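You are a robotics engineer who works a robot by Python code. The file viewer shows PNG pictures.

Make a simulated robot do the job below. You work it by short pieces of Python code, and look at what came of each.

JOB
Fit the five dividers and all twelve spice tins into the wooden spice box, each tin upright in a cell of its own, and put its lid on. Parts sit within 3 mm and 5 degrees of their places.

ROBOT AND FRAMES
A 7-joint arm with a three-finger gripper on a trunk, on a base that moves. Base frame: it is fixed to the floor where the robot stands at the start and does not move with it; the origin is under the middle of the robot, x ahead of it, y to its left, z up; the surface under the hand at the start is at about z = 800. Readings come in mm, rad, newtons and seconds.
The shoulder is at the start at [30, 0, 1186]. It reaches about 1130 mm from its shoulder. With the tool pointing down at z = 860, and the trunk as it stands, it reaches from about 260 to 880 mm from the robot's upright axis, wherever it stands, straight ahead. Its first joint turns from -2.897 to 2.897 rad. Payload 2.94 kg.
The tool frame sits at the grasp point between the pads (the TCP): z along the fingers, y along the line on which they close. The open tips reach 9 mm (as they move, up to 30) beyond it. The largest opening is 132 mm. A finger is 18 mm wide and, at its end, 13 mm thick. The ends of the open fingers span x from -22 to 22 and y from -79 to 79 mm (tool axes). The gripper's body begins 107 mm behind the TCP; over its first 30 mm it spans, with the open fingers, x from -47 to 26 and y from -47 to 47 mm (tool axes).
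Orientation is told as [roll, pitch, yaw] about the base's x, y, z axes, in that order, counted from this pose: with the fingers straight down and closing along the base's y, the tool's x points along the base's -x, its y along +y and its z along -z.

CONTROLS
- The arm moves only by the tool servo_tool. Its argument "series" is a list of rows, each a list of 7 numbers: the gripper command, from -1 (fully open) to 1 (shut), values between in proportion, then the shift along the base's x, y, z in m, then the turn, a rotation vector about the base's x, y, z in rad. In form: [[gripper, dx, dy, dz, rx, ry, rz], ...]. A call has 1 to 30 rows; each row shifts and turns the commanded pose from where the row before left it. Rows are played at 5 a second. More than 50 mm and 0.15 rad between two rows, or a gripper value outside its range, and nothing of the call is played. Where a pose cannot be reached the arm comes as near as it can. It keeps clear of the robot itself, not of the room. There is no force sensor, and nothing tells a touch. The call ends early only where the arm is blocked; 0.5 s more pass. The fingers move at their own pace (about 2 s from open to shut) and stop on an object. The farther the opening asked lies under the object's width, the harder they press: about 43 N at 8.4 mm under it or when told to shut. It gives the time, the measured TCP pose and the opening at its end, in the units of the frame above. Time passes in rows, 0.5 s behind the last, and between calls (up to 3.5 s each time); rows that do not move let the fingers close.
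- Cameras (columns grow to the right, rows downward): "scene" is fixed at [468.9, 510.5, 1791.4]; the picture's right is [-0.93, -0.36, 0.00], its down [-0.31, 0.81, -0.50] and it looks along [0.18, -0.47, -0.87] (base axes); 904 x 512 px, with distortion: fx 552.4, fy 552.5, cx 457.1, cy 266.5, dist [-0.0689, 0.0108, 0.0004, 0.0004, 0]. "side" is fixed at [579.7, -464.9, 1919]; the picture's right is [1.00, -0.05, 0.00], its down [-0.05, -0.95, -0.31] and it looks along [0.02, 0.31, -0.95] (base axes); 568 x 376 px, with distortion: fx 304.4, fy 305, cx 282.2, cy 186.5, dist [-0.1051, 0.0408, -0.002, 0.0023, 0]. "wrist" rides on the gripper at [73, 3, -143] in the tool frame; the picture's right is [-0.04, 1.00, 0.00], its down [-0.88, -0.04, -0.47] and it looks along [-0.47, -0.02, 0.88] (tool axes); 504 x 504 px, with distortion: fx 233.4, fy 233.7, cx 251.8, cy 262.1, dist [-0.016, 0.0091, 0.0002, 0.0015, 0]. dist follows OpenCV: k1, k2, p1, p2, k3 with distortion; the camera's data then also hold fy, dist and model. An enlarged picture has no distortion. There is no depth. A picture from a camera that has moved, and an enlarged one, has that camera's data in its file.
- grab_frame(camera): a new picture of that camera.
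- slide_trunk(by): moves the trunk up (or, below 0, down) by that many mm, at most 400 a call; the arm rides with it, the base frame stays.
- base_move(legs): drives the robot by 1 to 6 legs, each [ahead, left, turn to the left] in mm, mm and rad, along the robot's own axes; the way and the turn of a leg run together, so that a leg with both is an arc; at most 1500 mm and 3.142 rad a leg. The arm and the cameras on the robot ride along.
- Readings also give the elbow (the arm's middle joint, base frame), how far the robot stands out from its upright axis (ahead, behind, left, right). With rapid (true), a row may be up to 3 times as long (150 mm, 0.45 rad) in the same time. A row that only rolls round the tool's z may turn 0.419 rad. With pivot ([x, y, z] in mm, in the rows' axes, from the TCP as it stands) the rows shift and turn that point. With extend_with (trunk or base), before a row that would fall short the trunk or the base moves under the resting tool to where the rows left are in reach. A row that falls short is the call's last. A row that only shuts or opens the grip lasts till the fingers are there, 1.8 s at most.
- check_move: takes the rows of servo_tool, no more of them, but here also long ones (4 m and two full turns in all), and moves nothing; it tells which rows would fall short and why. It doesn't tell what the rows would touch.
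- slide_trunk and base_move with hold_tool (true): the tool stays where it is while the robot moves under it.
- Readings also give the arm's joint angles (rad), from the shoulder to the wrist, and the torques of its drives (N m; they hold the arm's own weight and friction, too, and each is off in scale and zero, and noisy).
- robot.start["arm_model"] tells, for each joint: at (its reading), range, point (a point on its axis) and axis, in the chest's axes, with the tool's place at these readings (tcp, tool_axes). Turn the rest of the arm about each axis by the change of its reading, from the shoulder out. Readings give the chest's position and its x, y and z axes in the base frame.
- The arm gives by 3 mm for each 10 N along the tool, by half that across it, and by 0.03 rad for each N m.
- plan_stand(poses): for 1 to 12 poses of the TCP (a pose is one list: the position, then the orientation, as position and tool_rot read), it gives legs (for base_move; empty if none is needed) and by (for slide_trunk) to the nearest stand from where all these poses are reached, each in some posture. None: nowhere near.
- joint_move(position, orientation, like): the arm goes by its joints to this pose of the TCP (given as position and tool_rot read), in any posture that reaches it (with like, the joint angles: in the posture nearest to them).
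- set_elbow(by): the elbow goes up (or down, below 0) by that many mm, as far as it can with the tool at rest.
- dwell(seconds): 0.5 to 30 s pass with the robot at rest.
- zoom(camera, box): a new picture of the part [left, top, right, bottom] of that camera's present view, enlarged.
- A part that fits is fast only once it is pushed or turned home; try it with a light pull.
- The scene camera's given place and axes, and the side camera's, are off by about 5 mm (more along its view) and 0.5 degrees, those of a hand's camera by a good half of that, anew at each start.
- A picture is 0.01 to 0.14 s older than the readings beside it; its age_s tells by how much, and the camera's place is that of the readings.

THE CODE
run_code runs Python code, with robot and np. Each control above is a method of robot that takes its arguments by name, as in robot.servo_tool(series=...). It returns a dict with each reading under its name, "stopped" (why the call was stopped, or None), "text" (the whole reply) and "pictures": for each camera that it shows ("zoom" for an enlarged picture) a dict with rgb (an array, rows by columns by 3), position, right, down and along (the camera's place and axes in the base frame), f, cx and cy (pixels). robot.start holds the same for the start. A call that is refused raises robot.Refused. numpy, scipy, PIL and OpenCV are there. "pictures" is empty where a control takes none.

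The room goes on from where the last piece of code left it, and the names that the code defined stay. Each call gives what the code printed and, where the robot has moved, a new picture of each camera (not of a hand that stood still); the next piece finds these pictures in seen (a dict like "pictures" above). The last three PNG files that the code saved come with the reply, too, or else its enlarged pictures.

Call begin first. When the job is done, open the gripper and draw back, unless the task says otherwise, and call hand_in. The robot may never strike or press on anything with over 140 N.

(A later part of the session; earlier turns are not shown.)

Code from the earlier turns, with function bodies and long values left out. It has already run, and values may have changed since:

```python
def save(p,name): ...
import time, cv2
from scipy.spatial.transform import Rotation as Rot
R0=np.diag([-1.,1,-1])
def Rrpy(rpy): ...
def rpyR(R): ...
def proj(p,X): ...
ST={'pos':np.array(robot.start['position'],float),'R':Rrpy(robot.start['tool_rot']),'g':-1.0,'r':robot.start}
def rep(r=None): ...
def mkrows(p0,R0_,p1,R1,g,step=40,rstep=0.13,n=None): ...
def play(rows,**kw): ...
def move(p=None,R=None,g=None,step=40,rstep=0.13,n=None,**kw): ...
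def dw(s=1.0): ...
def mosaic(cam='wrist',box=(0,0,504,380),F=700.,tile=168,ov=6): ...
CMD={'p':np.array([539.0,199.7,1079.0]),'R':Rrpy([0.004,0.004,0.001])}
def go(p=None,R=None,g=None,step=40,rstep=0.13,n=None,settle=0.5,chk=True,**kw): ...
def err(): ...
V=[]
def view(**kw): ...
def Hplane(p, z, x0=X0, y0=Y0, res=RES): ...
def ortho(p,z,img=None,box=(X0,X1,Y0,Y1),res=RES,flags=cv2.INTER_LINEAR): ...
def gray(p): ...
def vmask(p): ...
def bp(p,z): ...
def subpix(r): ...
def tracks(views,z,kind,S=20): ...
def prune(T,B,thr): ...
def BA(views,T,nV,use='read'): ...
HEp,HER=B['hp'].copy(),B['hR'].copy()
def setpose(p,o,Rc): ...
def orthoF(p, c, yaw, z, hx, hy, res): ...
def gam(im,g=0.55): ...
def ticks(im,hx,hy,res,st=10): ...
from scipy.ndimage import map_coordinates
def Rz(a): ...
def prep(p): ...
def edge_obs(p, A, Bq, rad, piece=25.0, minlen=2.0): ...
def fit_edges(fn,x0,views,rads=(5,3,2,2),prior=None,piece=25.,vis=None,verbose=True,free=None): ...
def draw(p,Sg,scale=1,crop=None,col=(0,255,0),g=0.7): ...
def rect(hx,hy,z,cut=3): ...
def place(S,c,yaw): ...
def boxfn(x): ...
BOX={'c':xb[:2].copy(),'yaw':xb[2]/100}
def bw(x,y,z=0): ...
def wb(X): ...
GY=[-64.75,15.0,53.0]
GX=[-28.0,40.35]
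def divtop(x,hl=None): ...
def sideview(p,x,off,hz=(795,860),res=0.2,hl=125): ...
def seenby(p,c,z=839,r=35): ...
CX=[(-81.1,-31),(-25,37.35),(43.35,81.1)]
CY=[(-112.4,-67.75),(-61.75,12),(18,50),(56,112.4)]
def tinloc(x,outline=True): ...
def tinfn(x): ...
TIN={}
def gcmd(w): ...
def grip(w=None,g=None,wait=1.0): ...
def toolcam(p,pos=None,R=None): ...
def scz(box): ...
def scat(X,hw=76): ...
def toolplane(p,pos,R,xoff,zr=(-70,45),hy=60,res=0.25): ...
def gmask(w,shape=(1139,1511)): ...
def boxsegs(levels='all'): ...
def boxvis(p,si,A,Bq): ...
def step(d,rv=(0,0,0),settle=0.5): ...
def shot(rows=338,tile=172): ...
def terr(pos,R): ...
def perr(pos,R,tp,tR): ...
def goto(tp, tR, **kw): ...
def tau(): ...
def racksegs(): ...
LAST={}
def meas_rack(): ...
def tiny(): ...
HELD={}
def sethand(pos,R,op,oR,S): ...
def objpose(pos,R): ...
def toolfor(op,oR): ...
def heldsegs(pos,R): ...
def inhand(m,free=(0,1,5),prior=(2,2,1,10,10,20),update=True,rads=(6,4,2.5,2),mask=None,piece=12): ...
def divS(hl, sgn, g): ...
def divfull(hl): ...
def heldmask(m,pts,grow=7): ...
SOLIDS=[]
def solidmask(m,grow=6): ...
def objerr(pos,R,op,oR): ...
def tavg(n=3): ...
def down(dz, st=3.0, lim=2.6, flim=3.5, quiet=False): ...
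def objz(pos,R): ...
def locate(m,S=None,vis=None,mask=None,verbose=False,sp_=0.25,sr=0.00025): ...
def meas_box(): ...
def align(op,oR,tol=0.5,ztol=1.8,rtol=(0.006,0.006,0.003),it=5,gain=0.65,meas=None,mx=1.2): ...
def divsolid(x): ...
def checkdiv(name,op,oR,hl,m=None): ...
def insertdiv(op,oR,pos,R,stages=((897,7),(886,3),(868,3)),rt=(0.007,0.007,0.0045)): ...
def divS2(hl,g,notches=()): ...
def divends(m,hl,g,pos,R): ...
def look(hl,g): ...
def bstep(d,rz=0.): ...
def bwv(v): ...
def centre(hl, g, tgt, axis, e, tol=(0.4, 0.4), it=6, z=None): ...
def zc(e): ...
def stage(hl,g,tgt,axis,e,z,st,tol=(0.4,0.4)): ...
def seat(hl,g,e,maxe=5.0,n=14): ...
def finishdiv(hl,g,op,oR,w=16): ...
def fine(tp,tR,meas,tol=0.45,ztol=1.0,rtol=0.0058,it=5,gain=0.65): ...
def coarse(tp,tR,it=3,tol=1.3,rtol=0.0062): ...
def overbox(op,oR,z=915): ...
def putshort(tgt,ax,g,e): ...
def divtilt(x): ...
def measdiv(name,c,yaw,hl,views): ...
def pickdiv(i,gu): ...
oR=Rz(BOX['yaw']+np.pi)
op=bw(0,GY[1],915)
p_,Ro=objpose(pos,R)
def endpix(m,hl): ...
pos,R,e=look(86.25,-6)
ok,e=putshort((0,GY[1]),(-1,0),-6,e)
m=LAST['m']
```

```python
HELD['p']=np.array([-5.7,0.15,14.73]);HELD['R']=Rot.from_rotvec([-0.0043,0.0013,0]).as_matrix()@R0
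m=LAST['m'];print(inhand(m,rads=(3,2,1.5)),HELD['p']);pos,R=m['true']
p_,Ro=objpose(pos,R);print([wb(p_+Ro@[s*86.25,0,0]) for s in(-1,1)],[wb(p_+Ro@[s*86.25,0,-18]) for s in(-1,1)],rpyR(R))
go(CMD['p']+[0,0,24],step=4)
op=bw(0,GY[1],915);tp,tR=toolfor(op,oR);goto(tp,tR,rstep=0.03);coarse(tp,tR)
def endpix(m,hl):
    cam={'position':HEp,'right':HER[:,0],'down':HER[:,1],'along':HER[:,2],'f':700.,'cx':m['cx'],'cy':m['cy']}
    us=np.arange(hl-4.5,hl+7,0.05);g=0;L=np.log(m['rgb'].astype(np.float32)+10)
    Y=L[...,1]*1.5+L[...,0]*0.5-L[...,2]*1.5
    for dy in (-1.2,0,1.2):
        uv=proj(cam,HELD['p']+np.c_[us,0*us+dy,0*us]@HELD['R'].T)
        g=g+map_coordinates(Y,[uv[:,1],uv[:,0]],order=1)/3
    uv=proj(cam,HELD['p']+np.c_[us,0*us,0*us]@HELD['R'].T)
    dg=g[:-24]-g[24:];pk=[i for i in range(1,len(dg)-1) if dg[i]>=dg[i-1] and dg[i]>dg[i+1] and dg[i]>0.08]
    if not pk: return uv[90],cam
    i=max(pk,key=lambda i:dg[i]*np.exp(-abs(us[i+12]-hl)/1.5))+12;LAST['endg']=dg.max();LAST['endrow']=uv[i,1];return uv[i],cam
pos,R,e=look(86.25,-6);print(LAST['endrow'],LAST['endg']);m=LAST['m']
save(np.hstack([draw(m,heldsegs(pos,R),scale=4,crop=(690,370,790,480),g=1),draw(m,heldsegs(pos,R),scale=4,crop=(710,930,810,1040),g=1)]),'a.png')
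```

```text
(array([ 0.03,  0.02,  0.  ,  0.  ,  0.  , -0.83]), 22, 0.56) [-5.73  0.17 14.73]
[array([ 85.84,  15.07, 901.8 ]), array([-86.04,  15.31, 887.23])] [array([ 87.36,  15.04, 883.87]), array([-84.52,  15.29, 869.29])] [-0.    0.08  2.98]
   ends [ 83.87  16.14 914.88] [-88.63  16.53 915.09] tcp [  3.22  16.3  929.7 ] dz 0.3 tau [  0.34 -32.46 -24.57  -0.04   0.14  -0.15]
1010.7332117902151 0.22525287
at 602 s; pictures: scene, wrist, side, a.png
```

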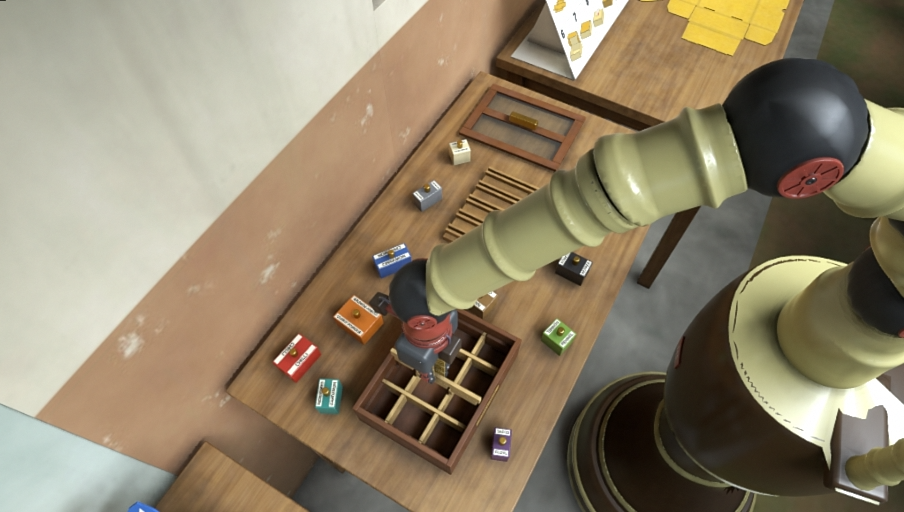

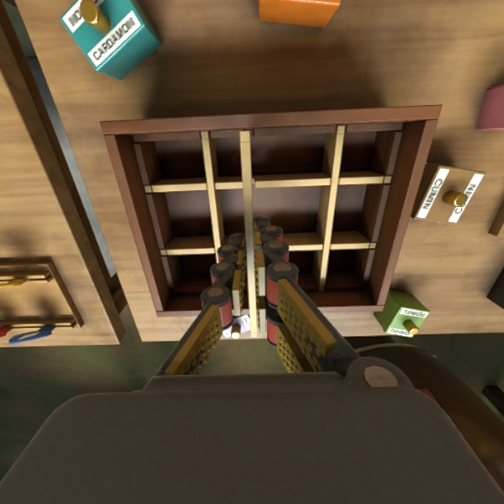

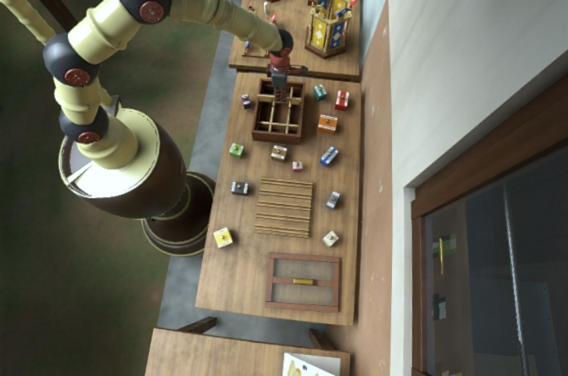

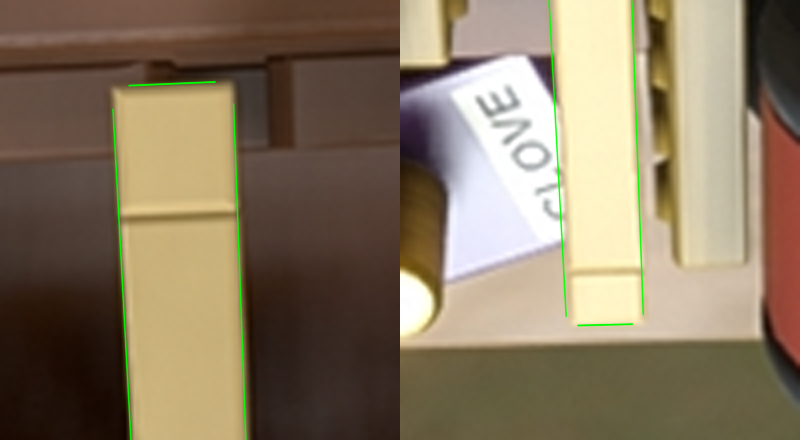

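```python
print(m['loc'],wb(ST['pos']),err())
save(draw(m,boxsegs(),g=0.7,crop=(250,280,1400,1000)),'a.png')
```

```text
(array([-1.22,  1.06,  0.4 ,  0.01, -0.09, -0.16]), 135, 0.2705829118076809) [  4.6   15.46 929.3 ] [ 3.56 -4.66  0.26  3.89  1.9  -1.66]
at 602 s; pictures: a.png
```

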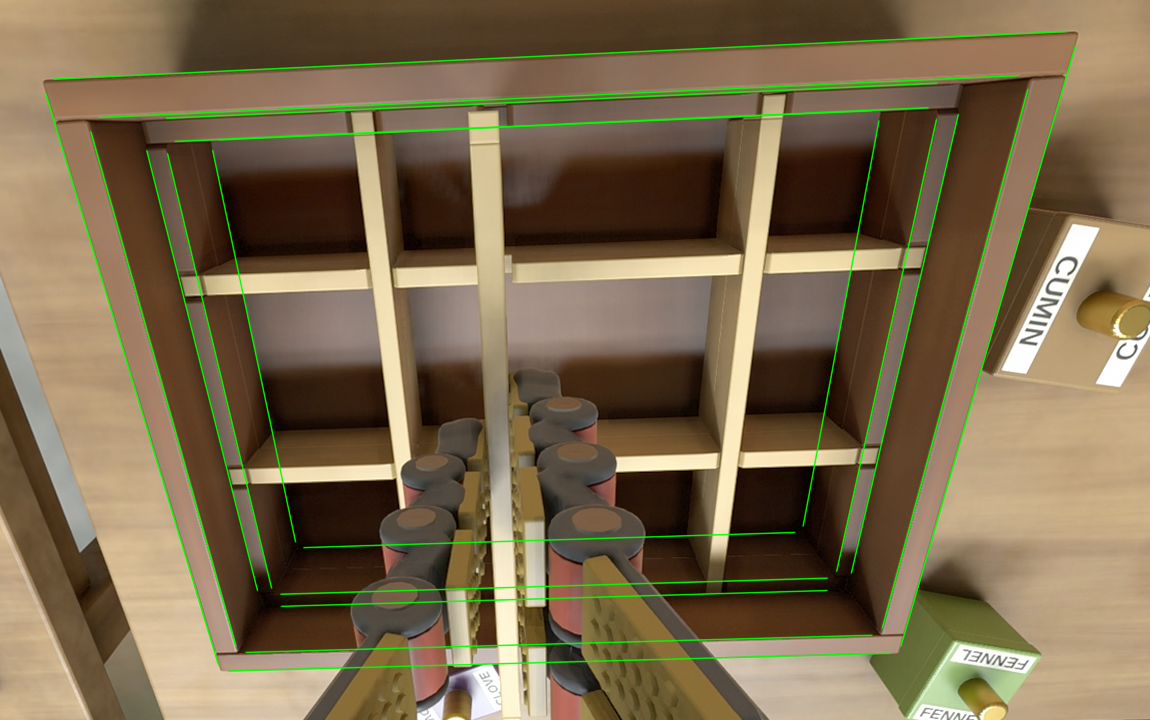

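```python
def centre(hl,g,tgt,axis,e,tol=(0.4,0.4),it=7,z=None):
    axis=np.array(axis,float)
    for i in range(it):
        c=(e[0]+e[1])/2;u=(e[1]-e[0])/(2*hl);d=np.array(tgt)-c[:2]
        yawe=u[0]*axis[1]-u[1]*axis[0];tilt=u[2]
        if abs(tilt)>0.02: raise RuntimeError('large tilt: look first')
        d=d-axis*tilt*18
        if abs(d[0])<tol[0] and abs(d[1])<tol[1] and abs(yawe)<0.0056 and abs(tilt)<0.011: break
        rv=np.array([0,0,yawe*0.6 if abs(yawe)>=0.0056 else 0.])
        if abs(tilt)>=0.011: rv+=np.cross([0,0,1.],np.r_[axis,0])*np.clip(tilt*0.5,-0.006,0.006)
        dd=np.clip(d*0.6,-1.2,1.2)*(np.abs(d)>np.array(tol)*0.6)
        step(bwv((dd[0],dd[1],0)),bwv(rv));pos,R,e=look(hl,g)
    return e
ok,e=putshort((0,GY[1]),(-1,0),-6,e);print(ok)
m=LAST['m'];save(gam(m['rgb'][250:1113,450:1100],0.7),'a.png')
```

```text
ends [ 86.53  15.53 914.72] [-85.96  16.01 915.63] tcp [  5.97  15.76 929.87] dz 0.9 tau [  0.35 -32.04 -24.56  -0.08   0.14  -0.13]
stage 896
   ends [ 87.52  15.86 894.83] [-84.98  16.17 895.3 ] tcp [  6.86  16.1  909.77] dz -0.7 tau [  1.06 -32.97 -24.72  -0.02   0.07  -0.11]
   ends [ 85.14  15.47 894.97] [-87.36  15.79 895.17] tcp [  4.5   15.71 909.79] dz 0.4 tau [  0.63 -33.71 -24.31  -0.16   0.04  -0.17]
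   ends [ 85.36  14.4  896.1 ] [-87.14  14.75 896.27] tcp [  4.73  14.66 910.9 ] dz 1.8 tau [  0.49 -33.31 -24.04  -0.16   0.11  -0.15]
   ends [ 85.33  14.39 896.08] [-87.17  14.74 896.26] tcp [  4.69  14.65 910.89] dz 1.8 tau [  0.38 -32.92 -24.28  -0.1    0.12  -0.14]
   ends [ 85.87  14.16 896.09] [-86.63  14.5  896.35] tcp [  5.25  14.42 910.94] dz 1.8 tau [  0.64 -33.09 -24.59  -0.07   0.11  -0.16]
stage 885
   ends [ 86.84  13.63 883.81] [-85.65  13.95 884.88] tcp [  6.09  13.9  899.03] dz 0.4 tau [  0.29 -33.33 -24.14  -0.11  -0.06  -0.2 ]
   ends [ 86.9   14.25 883.82] [-85.6   14.57 884.97] tcp [  6.15  14.5  899.08] dz 1.7 tau [  0.58 -33.45 -24.36  -0.09   0.09  -0.17]
   ends [ 86.8   14.32 883.79] [-85.7   14.73 885.12] tcp [  6.16  14.63 899.13] dz 2.1 tau [  0.53 -33.39 -24.3   -0.1    0.08  -0.11]
stage 867
   ends [ 86.07  14.84 867.99] [-86.43  15.16 867.64] tcp [  5.64  15.05 882.55] dz 2.1 tau [  0.36 -32.74 -24.41  -0.05   0.15  -0.17]
   ends [ 86.5   14.59 866.52] [-85.99  14.99 864.79] tcp [  6.22  14.84 880.44] dz 0.4 tau [  0.85 -33.59 -24.82  -0.17   0.03  -0.11]
   ends [ 87.25  15.07 864.51] [-85.25  15.62 862.85] tcp [  6.97  15.38 878.46] dz -0.1 tau [  0.61 -33.9  -24.36  -0.14   0.06  -0.13]
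   ends [ 85.84  15.27 862.56] [-86.65  15.58 860.73] tcp [  5.31  15.48 876.43] dz -1.7 tau [  0.18 -33.83 -24.56  -0.06   0.04  -0.14]
   ends [ 85.81  15.31 861.36] [-86.69  15.46 860.12] tcp [  5.26  15.47 875.5 ] dz 0.5 tau [ -1.02 -33.78 -24.53   0.18  -0.32  -0.09]
   ends [ 85.82  15.24 858.34] [-86.67  15.47 857.03] tcp [  5.26  15.46 872.45] dz 1.1 tau [ -1.65 -34.19 -24.65   0.32  -0.4   -0.12]
   ends [ 85.36  15.09 856.02] [-87.1   15.38 852.15] tcp [  4.72  15.32 868.94] dz 0.6 tau [ -0.67 -34.19 -23.42   0.28   0.03  -0.06]
lag -0.7302470656716196
False
at 630 s; pictures: scene, wrist, side, a.png
```

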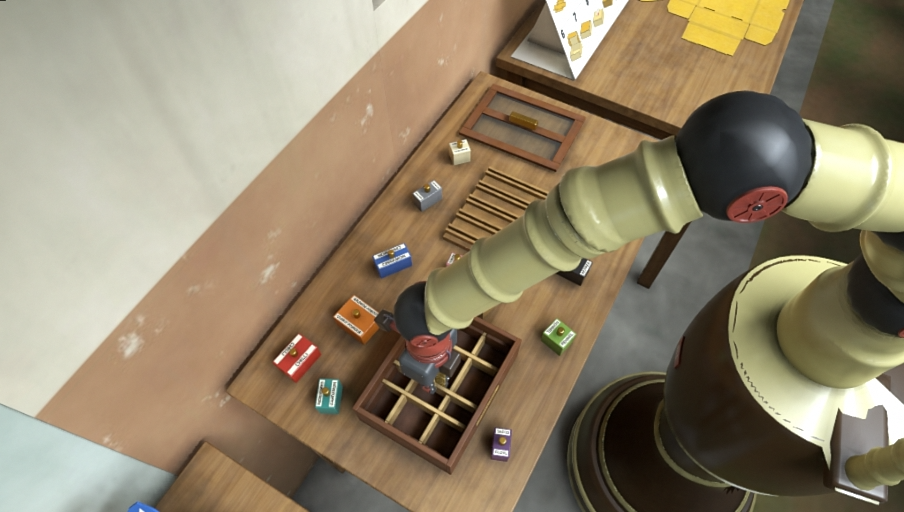

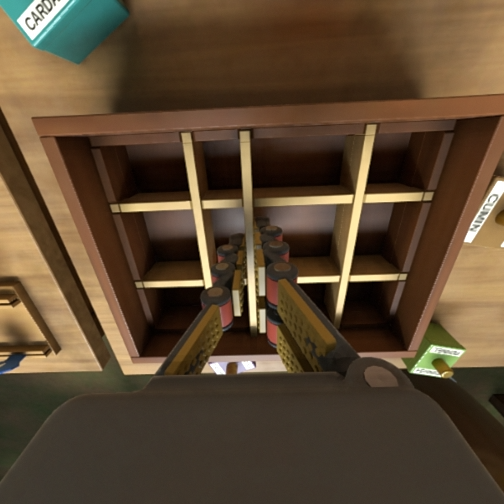

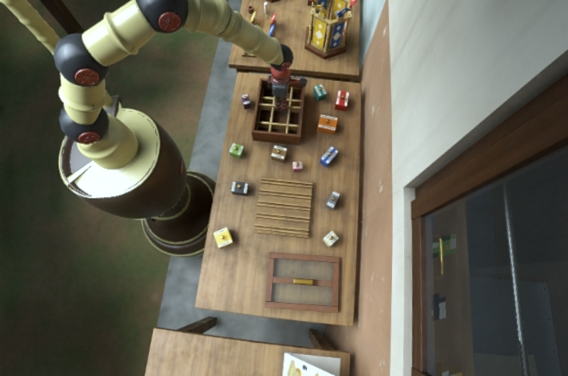

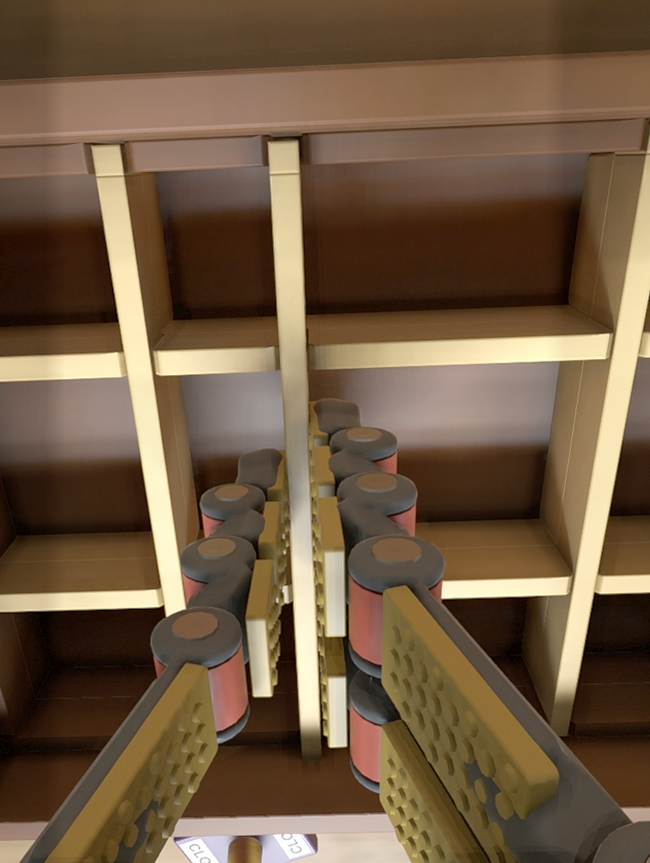

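```python
for i in range(6):
    bstep((0,-0.15,-2.5 if i<3 else -1.3));pos,R,e=look(86.25,-6)
    if err()[2]>3.3 and pos[2]<863.5: break
    if err()[2]>4.5: break
tiny()
```

```text
ends [ 85.47  15.21 853.22] [-86.98  15.48 849.25] tcp [  4.81  15.47 866.09] dz 0.9 tau [ -1.07 -33.36 -24.47   0.2   -0.18  -0.12]
   ends [ 86.61  15.06 850.01] [-85.89  15.6  848.63] tcp [  5.99  15.43 864.08] dz 2.0 tau [  0.9  -33.64 -23.18  -0.01   0.09  -0.16]
   ends [ 86.24  15.2  847.09] [-86.26  15.64 846.16] tcp [  5.58  15.54 861.37] dz 0.9 tau [  0.1  -33.55 -24.72  -0.04  -0.19  -0.04]
   ends [ 86.2  14.7 846.8] [-86.3   15.52 846.13] tcp [  5.56  15.17 861.2 ] dz 2.0 tau [  0.78 -32.59 -22.03  -0.2    0.31  -0.13]
   ends [ 86.19  14.63 846.5 ] [-86.3   15.45 846.44] tcp [  5.56  15.1  861.18] dz 3.3 tau [ -0.13 -30.28 -21.6   -0.01   0.51  -0.11]
at 635 s; pictures: scene, wrist, side, z.png
```

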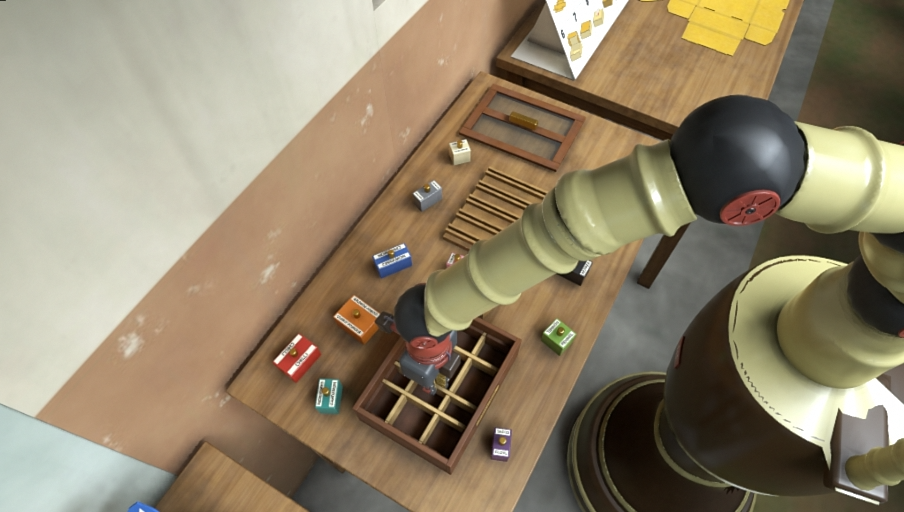

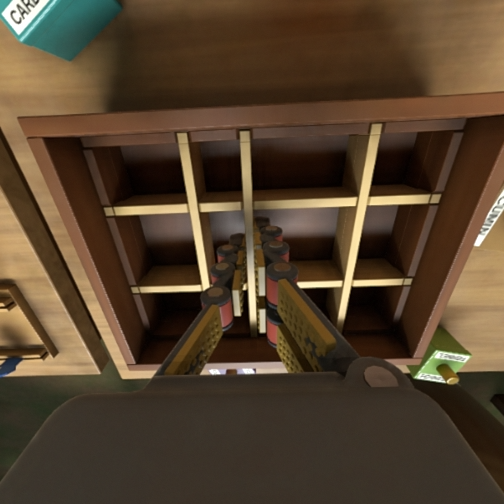

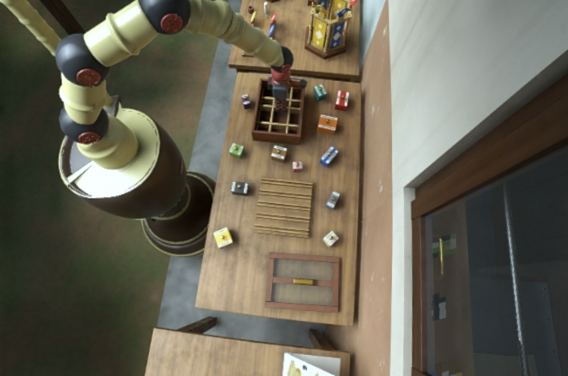

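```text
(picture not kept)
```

```python
bstep((0,0,2.2));print(grip(16));go(CMD['p']+[0,0,25],step=6);go(CMD['p']+[0,0,70],step=20)
SOLIDS.append(divsolid([op[0],op[1],BOX['yaw']*100,86.25,3,846.4]))
MS=[]
for c,yw in (((0,40),np.pi/2),((60,-50),0),((60,70),0),((0,-50),-np.pi/2)):
    goto(bw(*c,960),BOX['yaw']+yw);m=shot();locate(m,mask=solidmask(m));MS.append(m);print(m['loc'])
GRID=[measdiv('L%d'%i,(GX[i],0),np.pi/2,117.25,MS) for i in range(2)]+[measdiv('S%d'%i,(0,GY[i]),0,86.25,MS) for i in range(3)]
im=gam(orthoF(MS[1],BOX['c'],BOX['yaw'],846.8,100,130,0.25),0.7);save(im,'a.png')
for k in ('chilli','cardamom','curry'):
    x=TIN[k]['x'];print(k,robot.check_move(series=mkrows(CMD['p'],CMD['R'],[x[0],x[1],950],Rrpy([0,0,0]),0,n=3)+[[0,0,0,-0.08,0,0,0]])['text'])
```

```text
15.8
(array([-1.35,  0.57,  0.19,  0.15,  0.29,  0.65]), 142, 0.374513103321892)
(array([-0.09, -0.86, -0.76, -0.06,  0.06,  0.01]), 172, 0.2451228944395157)
(array([-0.09, -0.47, -0.4 , -0.05,  0.26,  1.3 ]), 168, 0.2559084716427073)
(array([-0.43, -0.03, -0.8 , -0.03,  0.18,  0.21]), 137, 0.3540675995580818)
L0 [-28.18   0.16 847.29] yaw mrad 0.1 end dz 0.06 164 0.12
L1 [ 39.7   -0.09 847.91] yaw mrad 0.3 end dz 0.39 166 0.24
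S0 [  0.01 -65.08 846.37] yaw mrad -1.1 end dz -0.02 127 0.55
S1 [ -0.02  15.21 846.78] yaw mrad -2.4 end dz -0.11 144 0.63
S2 [  0.26  53.39 846.81] yaw mrad -0.8 end dz -0.20 132 0.68
chilli would fall short: row 3, 4 (row 3: the arm is stretched; short by 22.0 mm and 0.122 rad; no clear posture reaches the last pose from here; it does with the base 100.0 mm ahead and 0.0 to the left; it does with the tool turned by [0.367, -0.367, 0.0] rad about the base axes; with extend_with the robot looks for a place from which the rows are in reach)
cardamom every row is in reach
curry every row is in reach
at 654 s; pictures: scene, wrist, side, a.png
```

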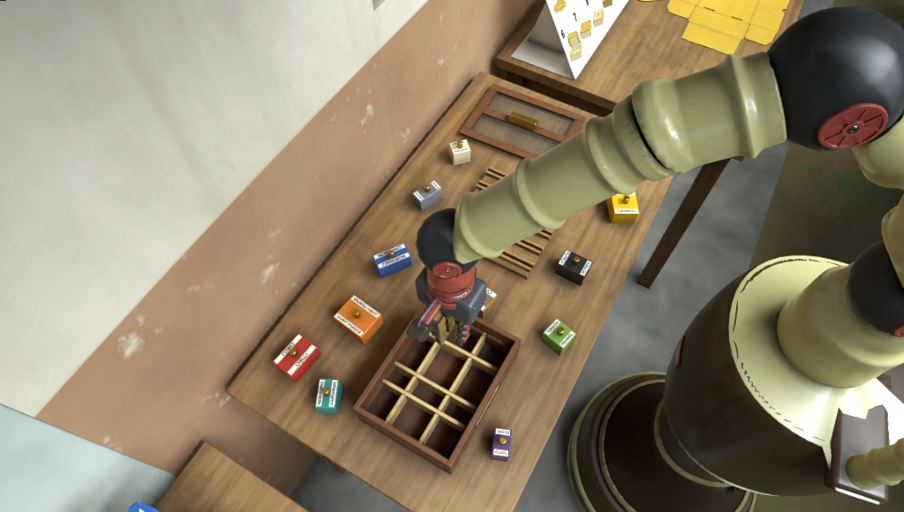

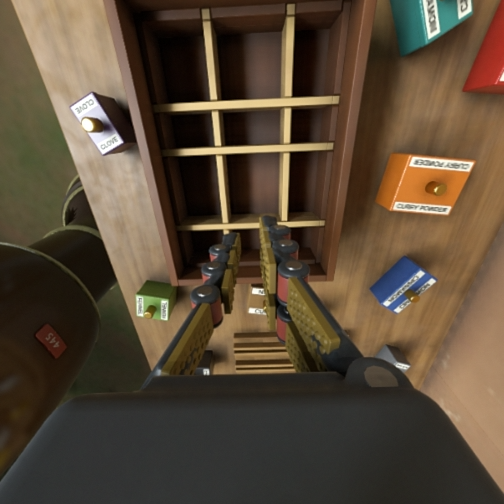

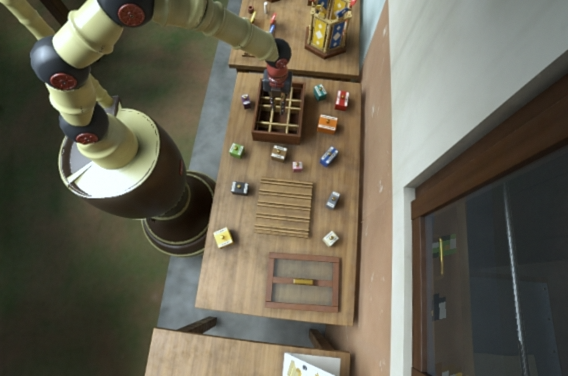

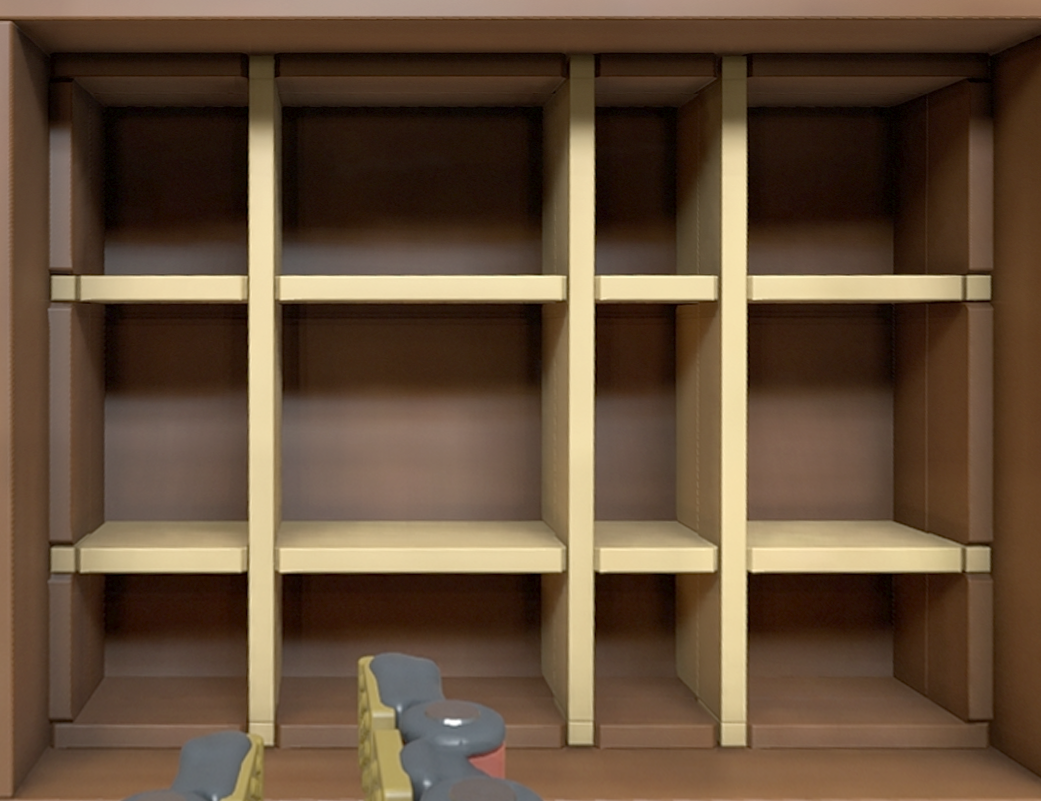

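```python
CXc=[-56.1,5.8,61.9];CYc=[-90.15,-24.85,34.3,84.4]
LO=[22.2,28.3,16.2];LY=[18.2,33.25,12.15,24.2];TH=40.2
def tindim(k):
    i,j=TIN[k]['cell'];return LO[i]+1.65,LY[j]+2.6,LO[i],LO[i]-9.45,LY[j]
def labels(k,sides=(1,-1)):
    hx,hy,lo,li,ly=tindim(k);S=[]
    for s in sides:
        S+=[((s*lo,-ly+.7,0),(s*lo,ly-.7,0)),((s*li,-ly+.7,0),(s*li,-7,0)),((s*li,7,0),(s*li,ly-.7,0)),((s*(li+.7),ly,0),(s*(lo-.7),ly,0)),((s*(li+.7),-ly,0),(s*(lo-.7),-ly,0))]
    return np.array(S,float)
def tinS(k):
    S=labels(k)
    if k in('fenugreek',): hx,hy=tindim(k)[:2];S=np.concatenate([S,np.array(rect(hx,hy,-0.6,2.5))])
    return S
def tinbox(k):
    hx,hy=tindim(k)[:2];return np.array([(a*hx,b*hy,c) for a in(1,-1) for b in(1,-1) for c in (0,-TH)])
def tinwire(k):
    hx,hy=tindim(k)[:2];return np.array(rect(hx,hy,0,0)+rect(hx,hy,-TH,0)+[((a*hx,b*hy,0),(a*hx,b*hy,-TH)) for a in(1,-1) for b in(1,-1)])
def knobmask(m,cam,c):
    a=np.linspace(0,2*np.pi,16);P=np.array([(c[0]+7.3*np.cos(t),c[1]+7.3*np.sin(t),c[2]+h) for t in a for h in (0,17)])
    k=np.ones(m['valid'].shape,np.uint8);cv2.fillConvexPoly(k,cv2.convexHull(proj(cam,P).astype(np.int32)),0);return k
def tinworld(k):
    x=TIN[k]['x'];return np.array([x[0],x[1],839.2]),Rz(x[2]/100)
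def meas_tin(k):
    def f():
        m=shot();LAST['m']=m;c,Rr=tinworld(k)
        return locate(m,tinS(k)@Rr.T+c,mask=knobmask(m,m,c),sp_=0.5,sr=0.0004)
    return f
ZG=870.3
def approachtin(k):
    c,Rr=tinworld(k);yw=TIN[k]['x'][2]/100;gp=c+Rr@[0,-0.28,0]
    if abs(ST['r']['width']-28)>4: grip(28)
    tR=goto([gp[0],gp[1],965],yw);goto([gp[0],gp[1],897],yw,step=25);coarse([gp[0],gp[1],897],tR)
    fine([gp[0],gp[1],897],tR,meas_tin(k),tol=1.0,ztol=2,gain=0.7)
    assert down(LAST['m']['true'][0][2]-ZG-0.8,st=9)
    gp[2]=ZG;pos,R=fine(gp,tR,meas_tin(k),tol=0.6,ztol=1.0,gain=0.65);print(LAST['m']['loc'])
    return pos,R
pos,R=approachtin('pepper');m=LAST['m'];c,Rr=tinworld('pepper')
save(draw(m,tinS('pepper')@Rr.T+c,g=0.8,crop=(560,520,960,920),scale=2),'a.png');save(scat(c),'b.png')
```

```text
err [ 0.22  1.15 -0.84] [-0.4  3.1  1.9]
   err [-0.34 -0.09  0.16] [-0.2  4.1  1.9]
   down 888.7(-0.3,-0.2) 879.6(-0.8,0.0) 870.5(-1.4,-0.2)
   err [ 0.72 -0.24 -0.22] [-0.4  3.1  1.9]
   err [ 0.56  0.05 -0.69] [-0.4  3.1  1.9]
(array([-0.04, -0.  , -0.01, -0.01, -0.  ,  0.01]), 4, 0.08172814734086913)
at 671 s; pictures: scene, wrist, side, a.png, b.png
```

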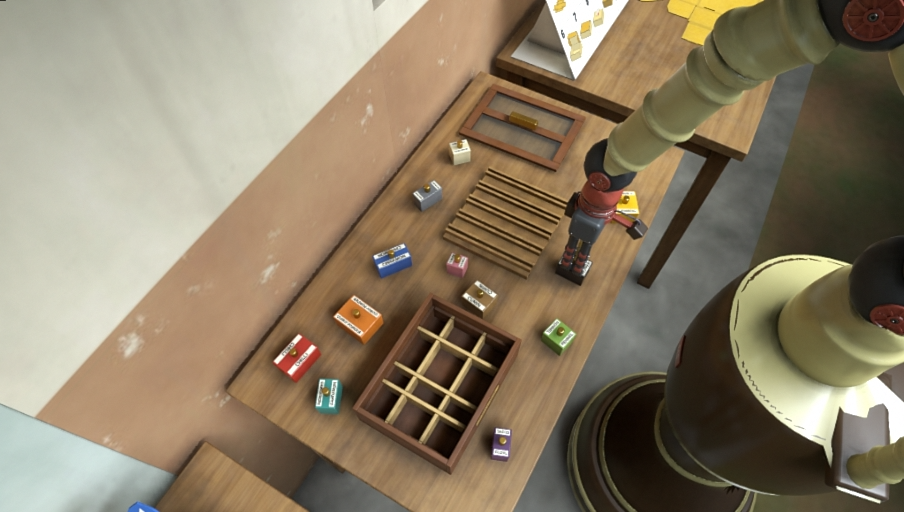

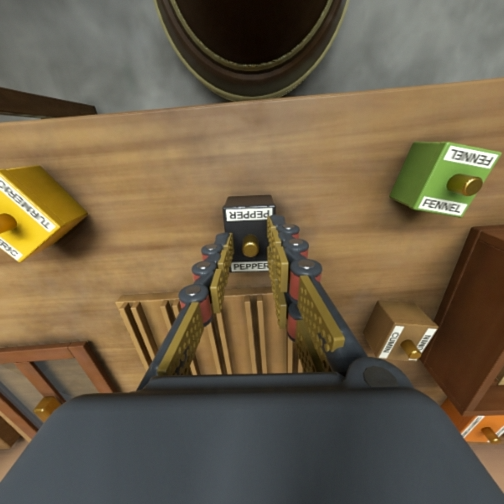

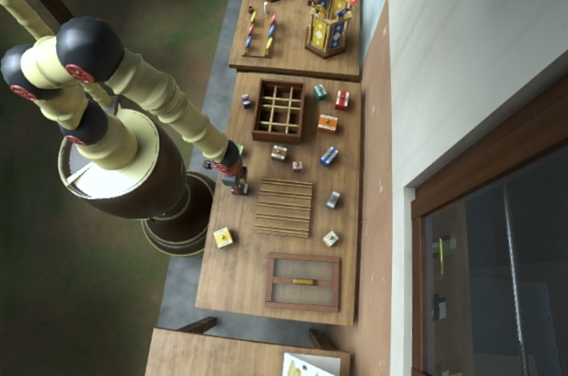

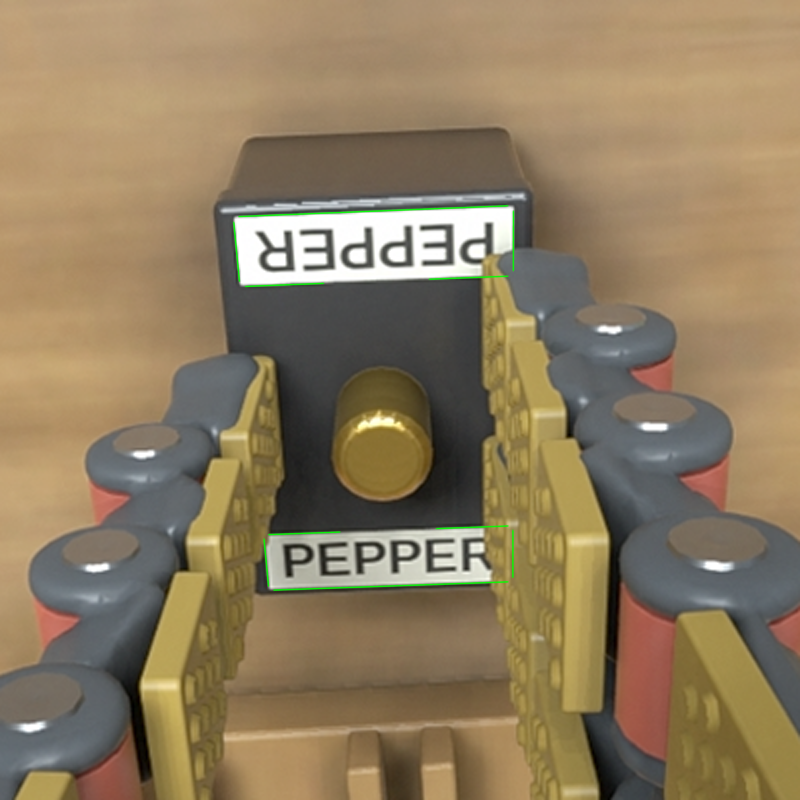

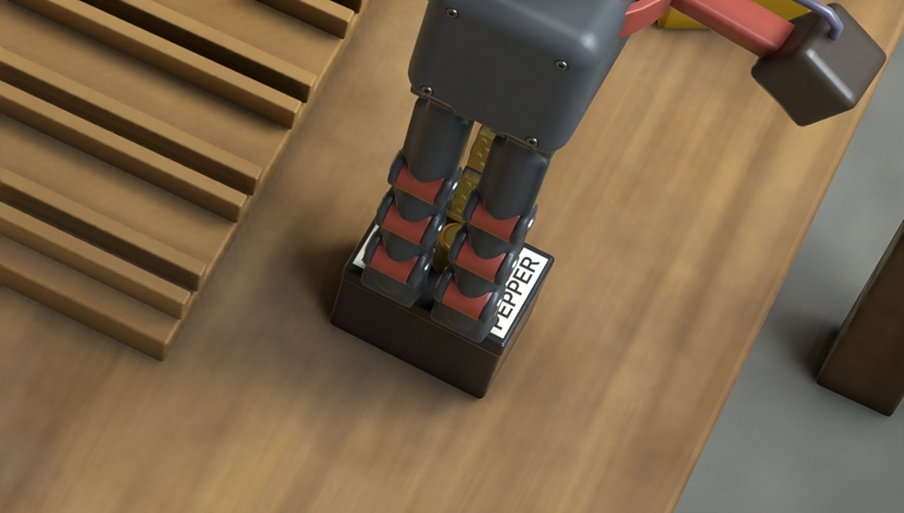

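```python
CAMT={'position':HEp,'right':HER[:,0],'down':HER[:,1],'along':HER[:,2],'f':700.,'cx':V[0]['cx'],'cy':V[0]['cy']}
def tmask(w,shape):
    m=np.ones(shape,np.uint8);h=w/2
    def hull(pts): cv2.fillConvexPoly(m,cv2.convexHull(proj(CAMT,pts).astype(np.int32)),0)
    hull([(x,y,z) for x in(-22,22) for y in (h-0.5,h+14) for z in (0,29.5)]);hull([(x,y,z) for x in(-23,23) for y in (h,h+20) for z in (-62,8)])
    hull([(x,y,z) for x in(-9.5,9.5) for y in (-h+1,-h-14) for z in (0,29.5)]);hull([(x,y,z) for x in(-10,10) for y in (-h,-h-20) for z in (-62,8)])
    hull([(7.2*np.cos(t),7.2*np.sin(t),z) for t in np.linspace(0,6.28,16) for z in (14,31.5)])
    return m
def locate(m,S=None,vis=None,mask=None,verbose=False,sp_=0.25,sr=0.00025,piece=15,own=False):
    p0,R0_=m['read'];prep(m);q=dict(m)
    if S is None: S=boxsegs();vis=boxvis
    if mask is not None: q['M']=mask*m['valid'] if own else m['M']*mask
    def T(x): return Rot.from_rotvec(x[3:]/1000).as_matrix()
    fn=lambda x:((S-(p0+x[:3]))@T(x))+p0
    res_=[];b=np.array(LAST.get('bias',[0,0,0.]))
    for s0 in ([0,0,-0.5],[0.9,0.9,-0.5],[-0.9,0.9,-0.5],[0.9,-0.9,-0.5],[-0.9,-0.9,-0.5]):
        s0=np.array(s0)+b;f2=lambda x:fn(x+np.r_[s0,0,0,0])
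        x=fit_edges(f2,np.zeros(6),[toolcam(q,p0,R0_)],rads=(6,3.5,2.5,2),prior=[sp_*2]*3+[sr*1000]*3,vis=vis,piece=piece,verbose=verbose)+np.r_[s0,0,0,0]
        r=fit_edges.last[1];sc_=np.exp(-0.5*(r/0.9)**2).sum()
        res_.append((sc_,x,len(r),float(np.median(np.abs(r)))));res_.sort(key=lambda t:-t[0])
        if len(res_)>=3 and np.abs(res_[0][1][:3]-res_[1][1][:3]).max()<0.2: break
    sc_,x,n,md=res_[0];pos=p0+x[:3];R=T(x)@R0_
    m['true']=(pos,R);m['loc']=(x,n,md)
    m.update({k:v for k,v in toolcam(m,pos,R).items() if k in('position','right','down','along')})
    return pos,R
def meas_tin(k):
    def f():
        m=shot();LAST['m']=m;c,Rr=tinworld(k)
        return locate(m,tinS(k)@Rr.T+c,mask=knobmask(m,m,c)*tmask(m['w'],m['valid'].shape),sp_=0.4,sr=0.0004,piece=5,own=True)
    return f
def tinhand(m,k,free=(0,1,5),multi=False):
    mk=tmask(max(m['w'],11),m['valid'].shape)*m['valid'];p0,R0_=HELD['p'].copy(),HELD['R'].copy();out=[]
    for s in ([(0,0,0)]+([(0,1.3,0),(0,-1.3,0),(1.2,0,0),(-1.2,0,0),(0,0,.04),(0,0,-.04)] if multi else [])):
        HELD['p']=p0+R0_@[s[0],s[1],0];HELD['R']=R0_@Rz(s[2])
        x,n,md=inhand(m,free=free,prior=(2,2,1,10,10,50),mask=mk,piece=4,rads=(5,3,2,1.5));r=fit_edges.last[1]
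        out.append((np.exp(-0.5*(r/0.6)**2).sum(),HELD['p'].copy(),HELD['R'].copy(),n,md))
    _,HELD['p'],HELD['R'],n,md=max(out,key=lambda t:t[0])
    return np.r_[R0_.T@(HELD['p']-p0),Rot.from_matrix(R0_.T@HELD['R']).as_rotvec()*1000],n,md
def showtin(m,k,scale=2):
    q=dict(m);q.update(CAMT);q['rgb']=m['rgb']
    return draw(q,np.concatenate([HELD['S'],tinwire(k)[[4,5]]])@HELD['R'].T+HELD['p'],g=0.8,crop=(580,520,920,860),scale=scale)
k='pepper';pos,R=meas_tin(k)();print(LAST['m']['loc'],perr(pos,R,np.r_[tinworld(k)[0][:2],ZG],tinworld(k)[1]@R0))
sethand(pos,R,*tinworld(k),tinS(k));HELD['hull']=tinbox(k);print(HELD['p'])
print(grip(17),grip(4));m=shot();print(tinhand(m,k,multi=True),HELD['p']);a=showtin(m,k)
t_=tavg();go(CMD['p']+[0,0,15],step=3);print(tavg()-t_,ST['r']['width']);m=shot();print(tinhand(m,k,multi=True),HELD['p'])
save(np.hstack([a,showtin(m,k)]),'a.png');s=scat(ST['pos']-[0,0,40]);p_,Ro=objpose(ST['pos'],ST['R']);save(draw(s,tinwire(k)@Ro.T+p_,g=0.8,crop=(250,100,650,450),scale=1.5),'b.png')
```

```text
(array([-0.09, -0.01,  0.13, -0.01, -0.01,  0.02]), 20, 0.10911145091141641) (array([ 0.66,  0.34, -0.83]), array([-0.,  0.,  0.]))
[-0.49  0.43 31.93]
16.9 11.0
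(array([-0.25,  0.56,  0.  ,  0.  , -0.  , 22.78]), 17, 0.1) [-0.23  0.99 31.93]
[-0.06 -0.54 -0.84 -0.3   0.09  0.03 -0.03] 11.0
(array([-0.01,  0.01, -0.  , -0.  , -0.  ,  0.37]), 17, 0.12) [-0.22  0.99 31.93]
at 680 s; pictures: scene, wrist, side, a.png, b.png
```

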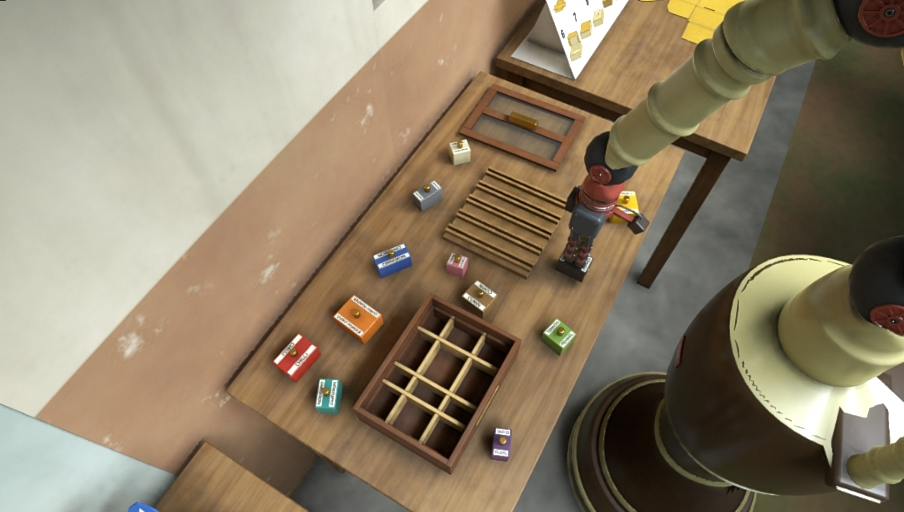

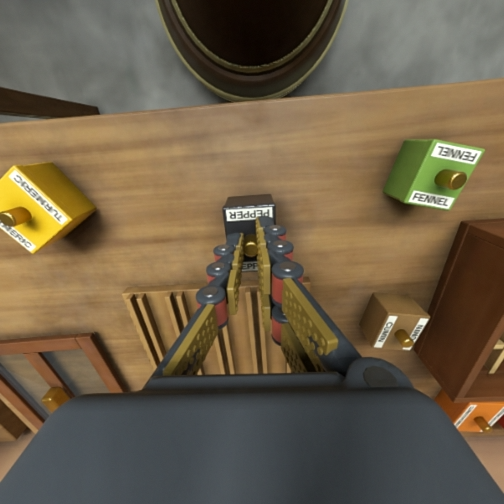

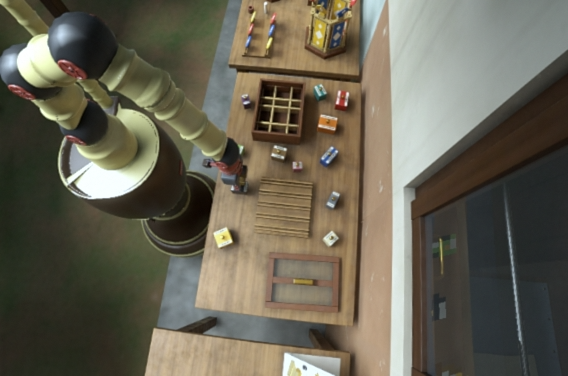

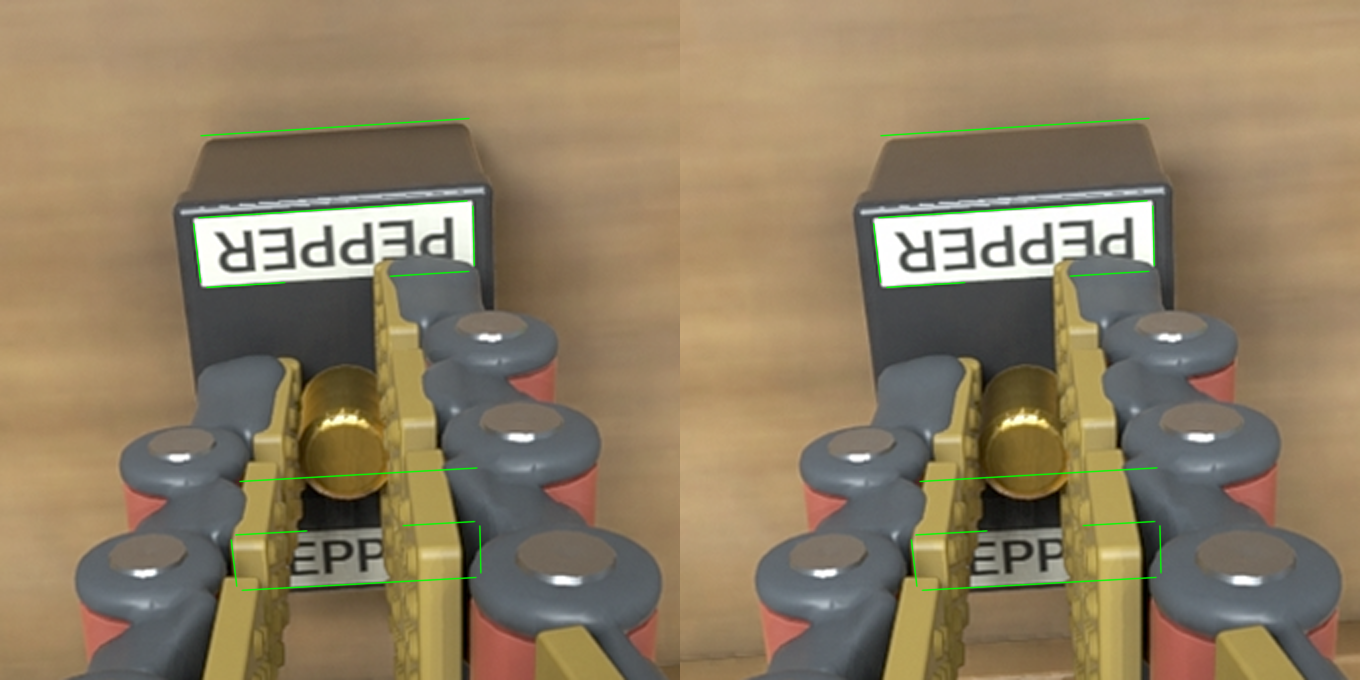

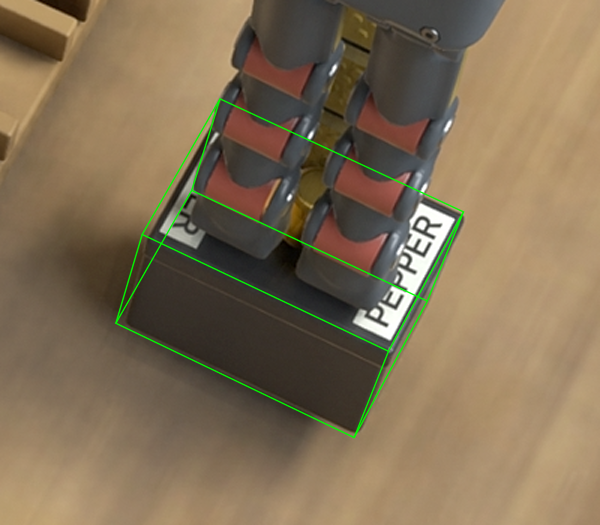

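```python
def gridfn(x):
    S=[];zz=x[5]
    for gx in x[:2]:
        for a,b in CY: S+=[((gx+s*3.07,a+2.5,zz),(gx+s*3.07,b-2.5,zz)) for s in(1,-1)]
    for gy in x[2:5]:
        for a,b in CX: S+=[((a+2.5,gy+s*3.07,zz),(b-2.5,gy+s*3.07,zz)) for s in(1,-1)]
    return place(S,BOX['c'],BOX['yaw'])
xg=fit_edges(gridfn,[-28.1,39.8,-64.9,15.2,53.4,846.8],MS,rads=(4,3,2),piece=12);print(xg)
CXc=[(-81.1+xg[0]-3)/2,(xg[0]+xg[1])/2,(xg[1]+3+81.1)/2];CYc=[(-112.4+xg[2]-3)/2,(xg[2]+xg[3])/2,(xg[3]+xg[4])/2,(xg[4]+3+112.4)/2];print(np.array(CXc),np.array(CYc))
SOLIDS.clear()
def allsegs(): return np.concatenate([boxsegs('liner'),gridfn(xg)])
def meas_tinbox(k):
    def f():
        m=shot();LAST['m']=m;ih=tinhand(m,k)
        pos,R=locate(m,allsegs(),boxvis,mask=heldmask(m,HELD['hull'])*solidmask(m,4))
        LAST['info']='ih %s %d %.2f | loc %s %d %.2f'%(np.round(ih[0][[0,1,5]],2),ih[1],ih[2],np.round(m['loc'][0][:3],1),m['loc'][1],m['loc'][2])
        return pos,R
    return f
def cellpose(k,z): i,j=TIN[k]['cell'];return bw(CXc[i],CYc[j],z),Rz(BOX['yaw'])
def tinover(k):
    if CMD['p'][2]<970: go([CMD['p'][0],CMD['p'][1],975],step=20,settle=0)
    op,oR=cellpose(k,945);tp,tR=toolfor(op,oR);goto(tp,tR,step=25,rstep=0.1)
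    op,oR=cellpose(k,921);tp,tR=toolfor(op,oR);goto(tp,tR,step=12);coarse(tp,tR)
    pos,R,d=align(op,oR,tol=1.2,ztol=2.5,rtol=(0.009,0.009,0.008),meas=meas_tinbox(k),mx=2.5,gain=0.75)
    assert down(objz(pos,R)-891,st=8,lim=3,quiet=True)
    op[2]=891;return align(op,oR,tol=0.4,ztol=1.8,rtol=(0.0075,0.0075,0.007),meas=meas_tinbox(k),it=7)
pos,R,d=tinover(k);m=LAST['m'];p_,Ro=objpose(pos,R)
save(draw(m,np.concatenate([allsegs(),tinwire(k)@Ro.T+p_]),g=0.7,crop=(450,300,1300,950),scale=1.3),'a.png')
```

```text
n 480 med|r| 0.34 >1.5px 0.05
[-28.21  39.93 -64.94  15.24  53.4  846.8 ]
[-56.15   5.86  62.02] [-90.17 -24.85  34.32  84.4 ]
   z921 err [ 2.04  1.37 -0.05] [ 1.  -2.1 65.5] ih [ -0.19  -1.16 -67.66] 8 0.14 | loc [-0.8 -0.7 -1.1] 235 0.33
   z921 err [ 0.01 -0.09  0.12] [  1.8  -0.  -19.1] ih [ 0.23  0.37 47.21] 10 0.16 | loc [-0.9 -0.4 -0.3] 232 0.33
   z921 err [ 0.26 -0.46 -0.33] [  2.8  -1.  -19.6] ih [-0.07  0.35  9.71] 11 0.16 | loc [-0.1 -0.9 -0.2] 233 0.33
   z921 err [0.16 0.13 0.64] [ 1.9 -1.1 -2.8] ih [-0.18  0.47 -8.15] 11 0.20 | loc [-1.4  0.5  0.4] 234 0.36
   z891 err [-0.09 -1.44 -0.39] [ 2.1 -1.1 -3.4] ih [0.61 0.23 0.59] 11 0.40 | loc [-1.5 -0.2 -0.6] 220 0.43
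   z891 err [-0.68 -1.43  0.19] [  2.   -1.1 -18.2] ih [ 0.25  1.12 14.73] 13 0.30 | loc [ 0.1  0.1 -0.7] 218 0.38
   z891 err [0.21 0.15 0.52] [-1.1 -1.  38.3] ih [  0.2   -0.26 -42.75] 12 0.57 | loc [-0.4  0.3  0.6] 217 0.42
   z891 err [-0.96 -0.47 -0.01] [-0.1 -2.  12. ] ih [0.56 0.21 8.91] 12 0.23 | loc [-0.1  0.6 -0.4] 217 0.40
   z891 err [-0.56 -0.84 -0.2 ] [  0.9  -2.9 -13. ] ih [-0.1   1.14 16.45] 13 0.37 | loc [ 1.  -0.  -0.6] 202 0.43
   z891 err [-0.34 -1.14 -0.47] [  0.9  -3.  -26.1] ih [ 0.63  0.24 13.01] 11 0.38 | loc [-0.9  0.6 -0.2] 215 0.42
   z891 err [ 0.12 -0.5   0.45] [ 1.  -3.1 -0.2] ih [-0.1   0.25 -8.59] 14 0.71 | loc [-0.7  1.  -0.2] 217 0.41
   z891 err [ 0.5  -0.37  0.21] [ 1.  -3.1  4. ] ih [-0.08  0.66 -4.18] 13 0.51 | loc [-1.  -0.6 -1.1] 215 0.42
at 706 s; pictures: scene, wrist, side, a.png
```

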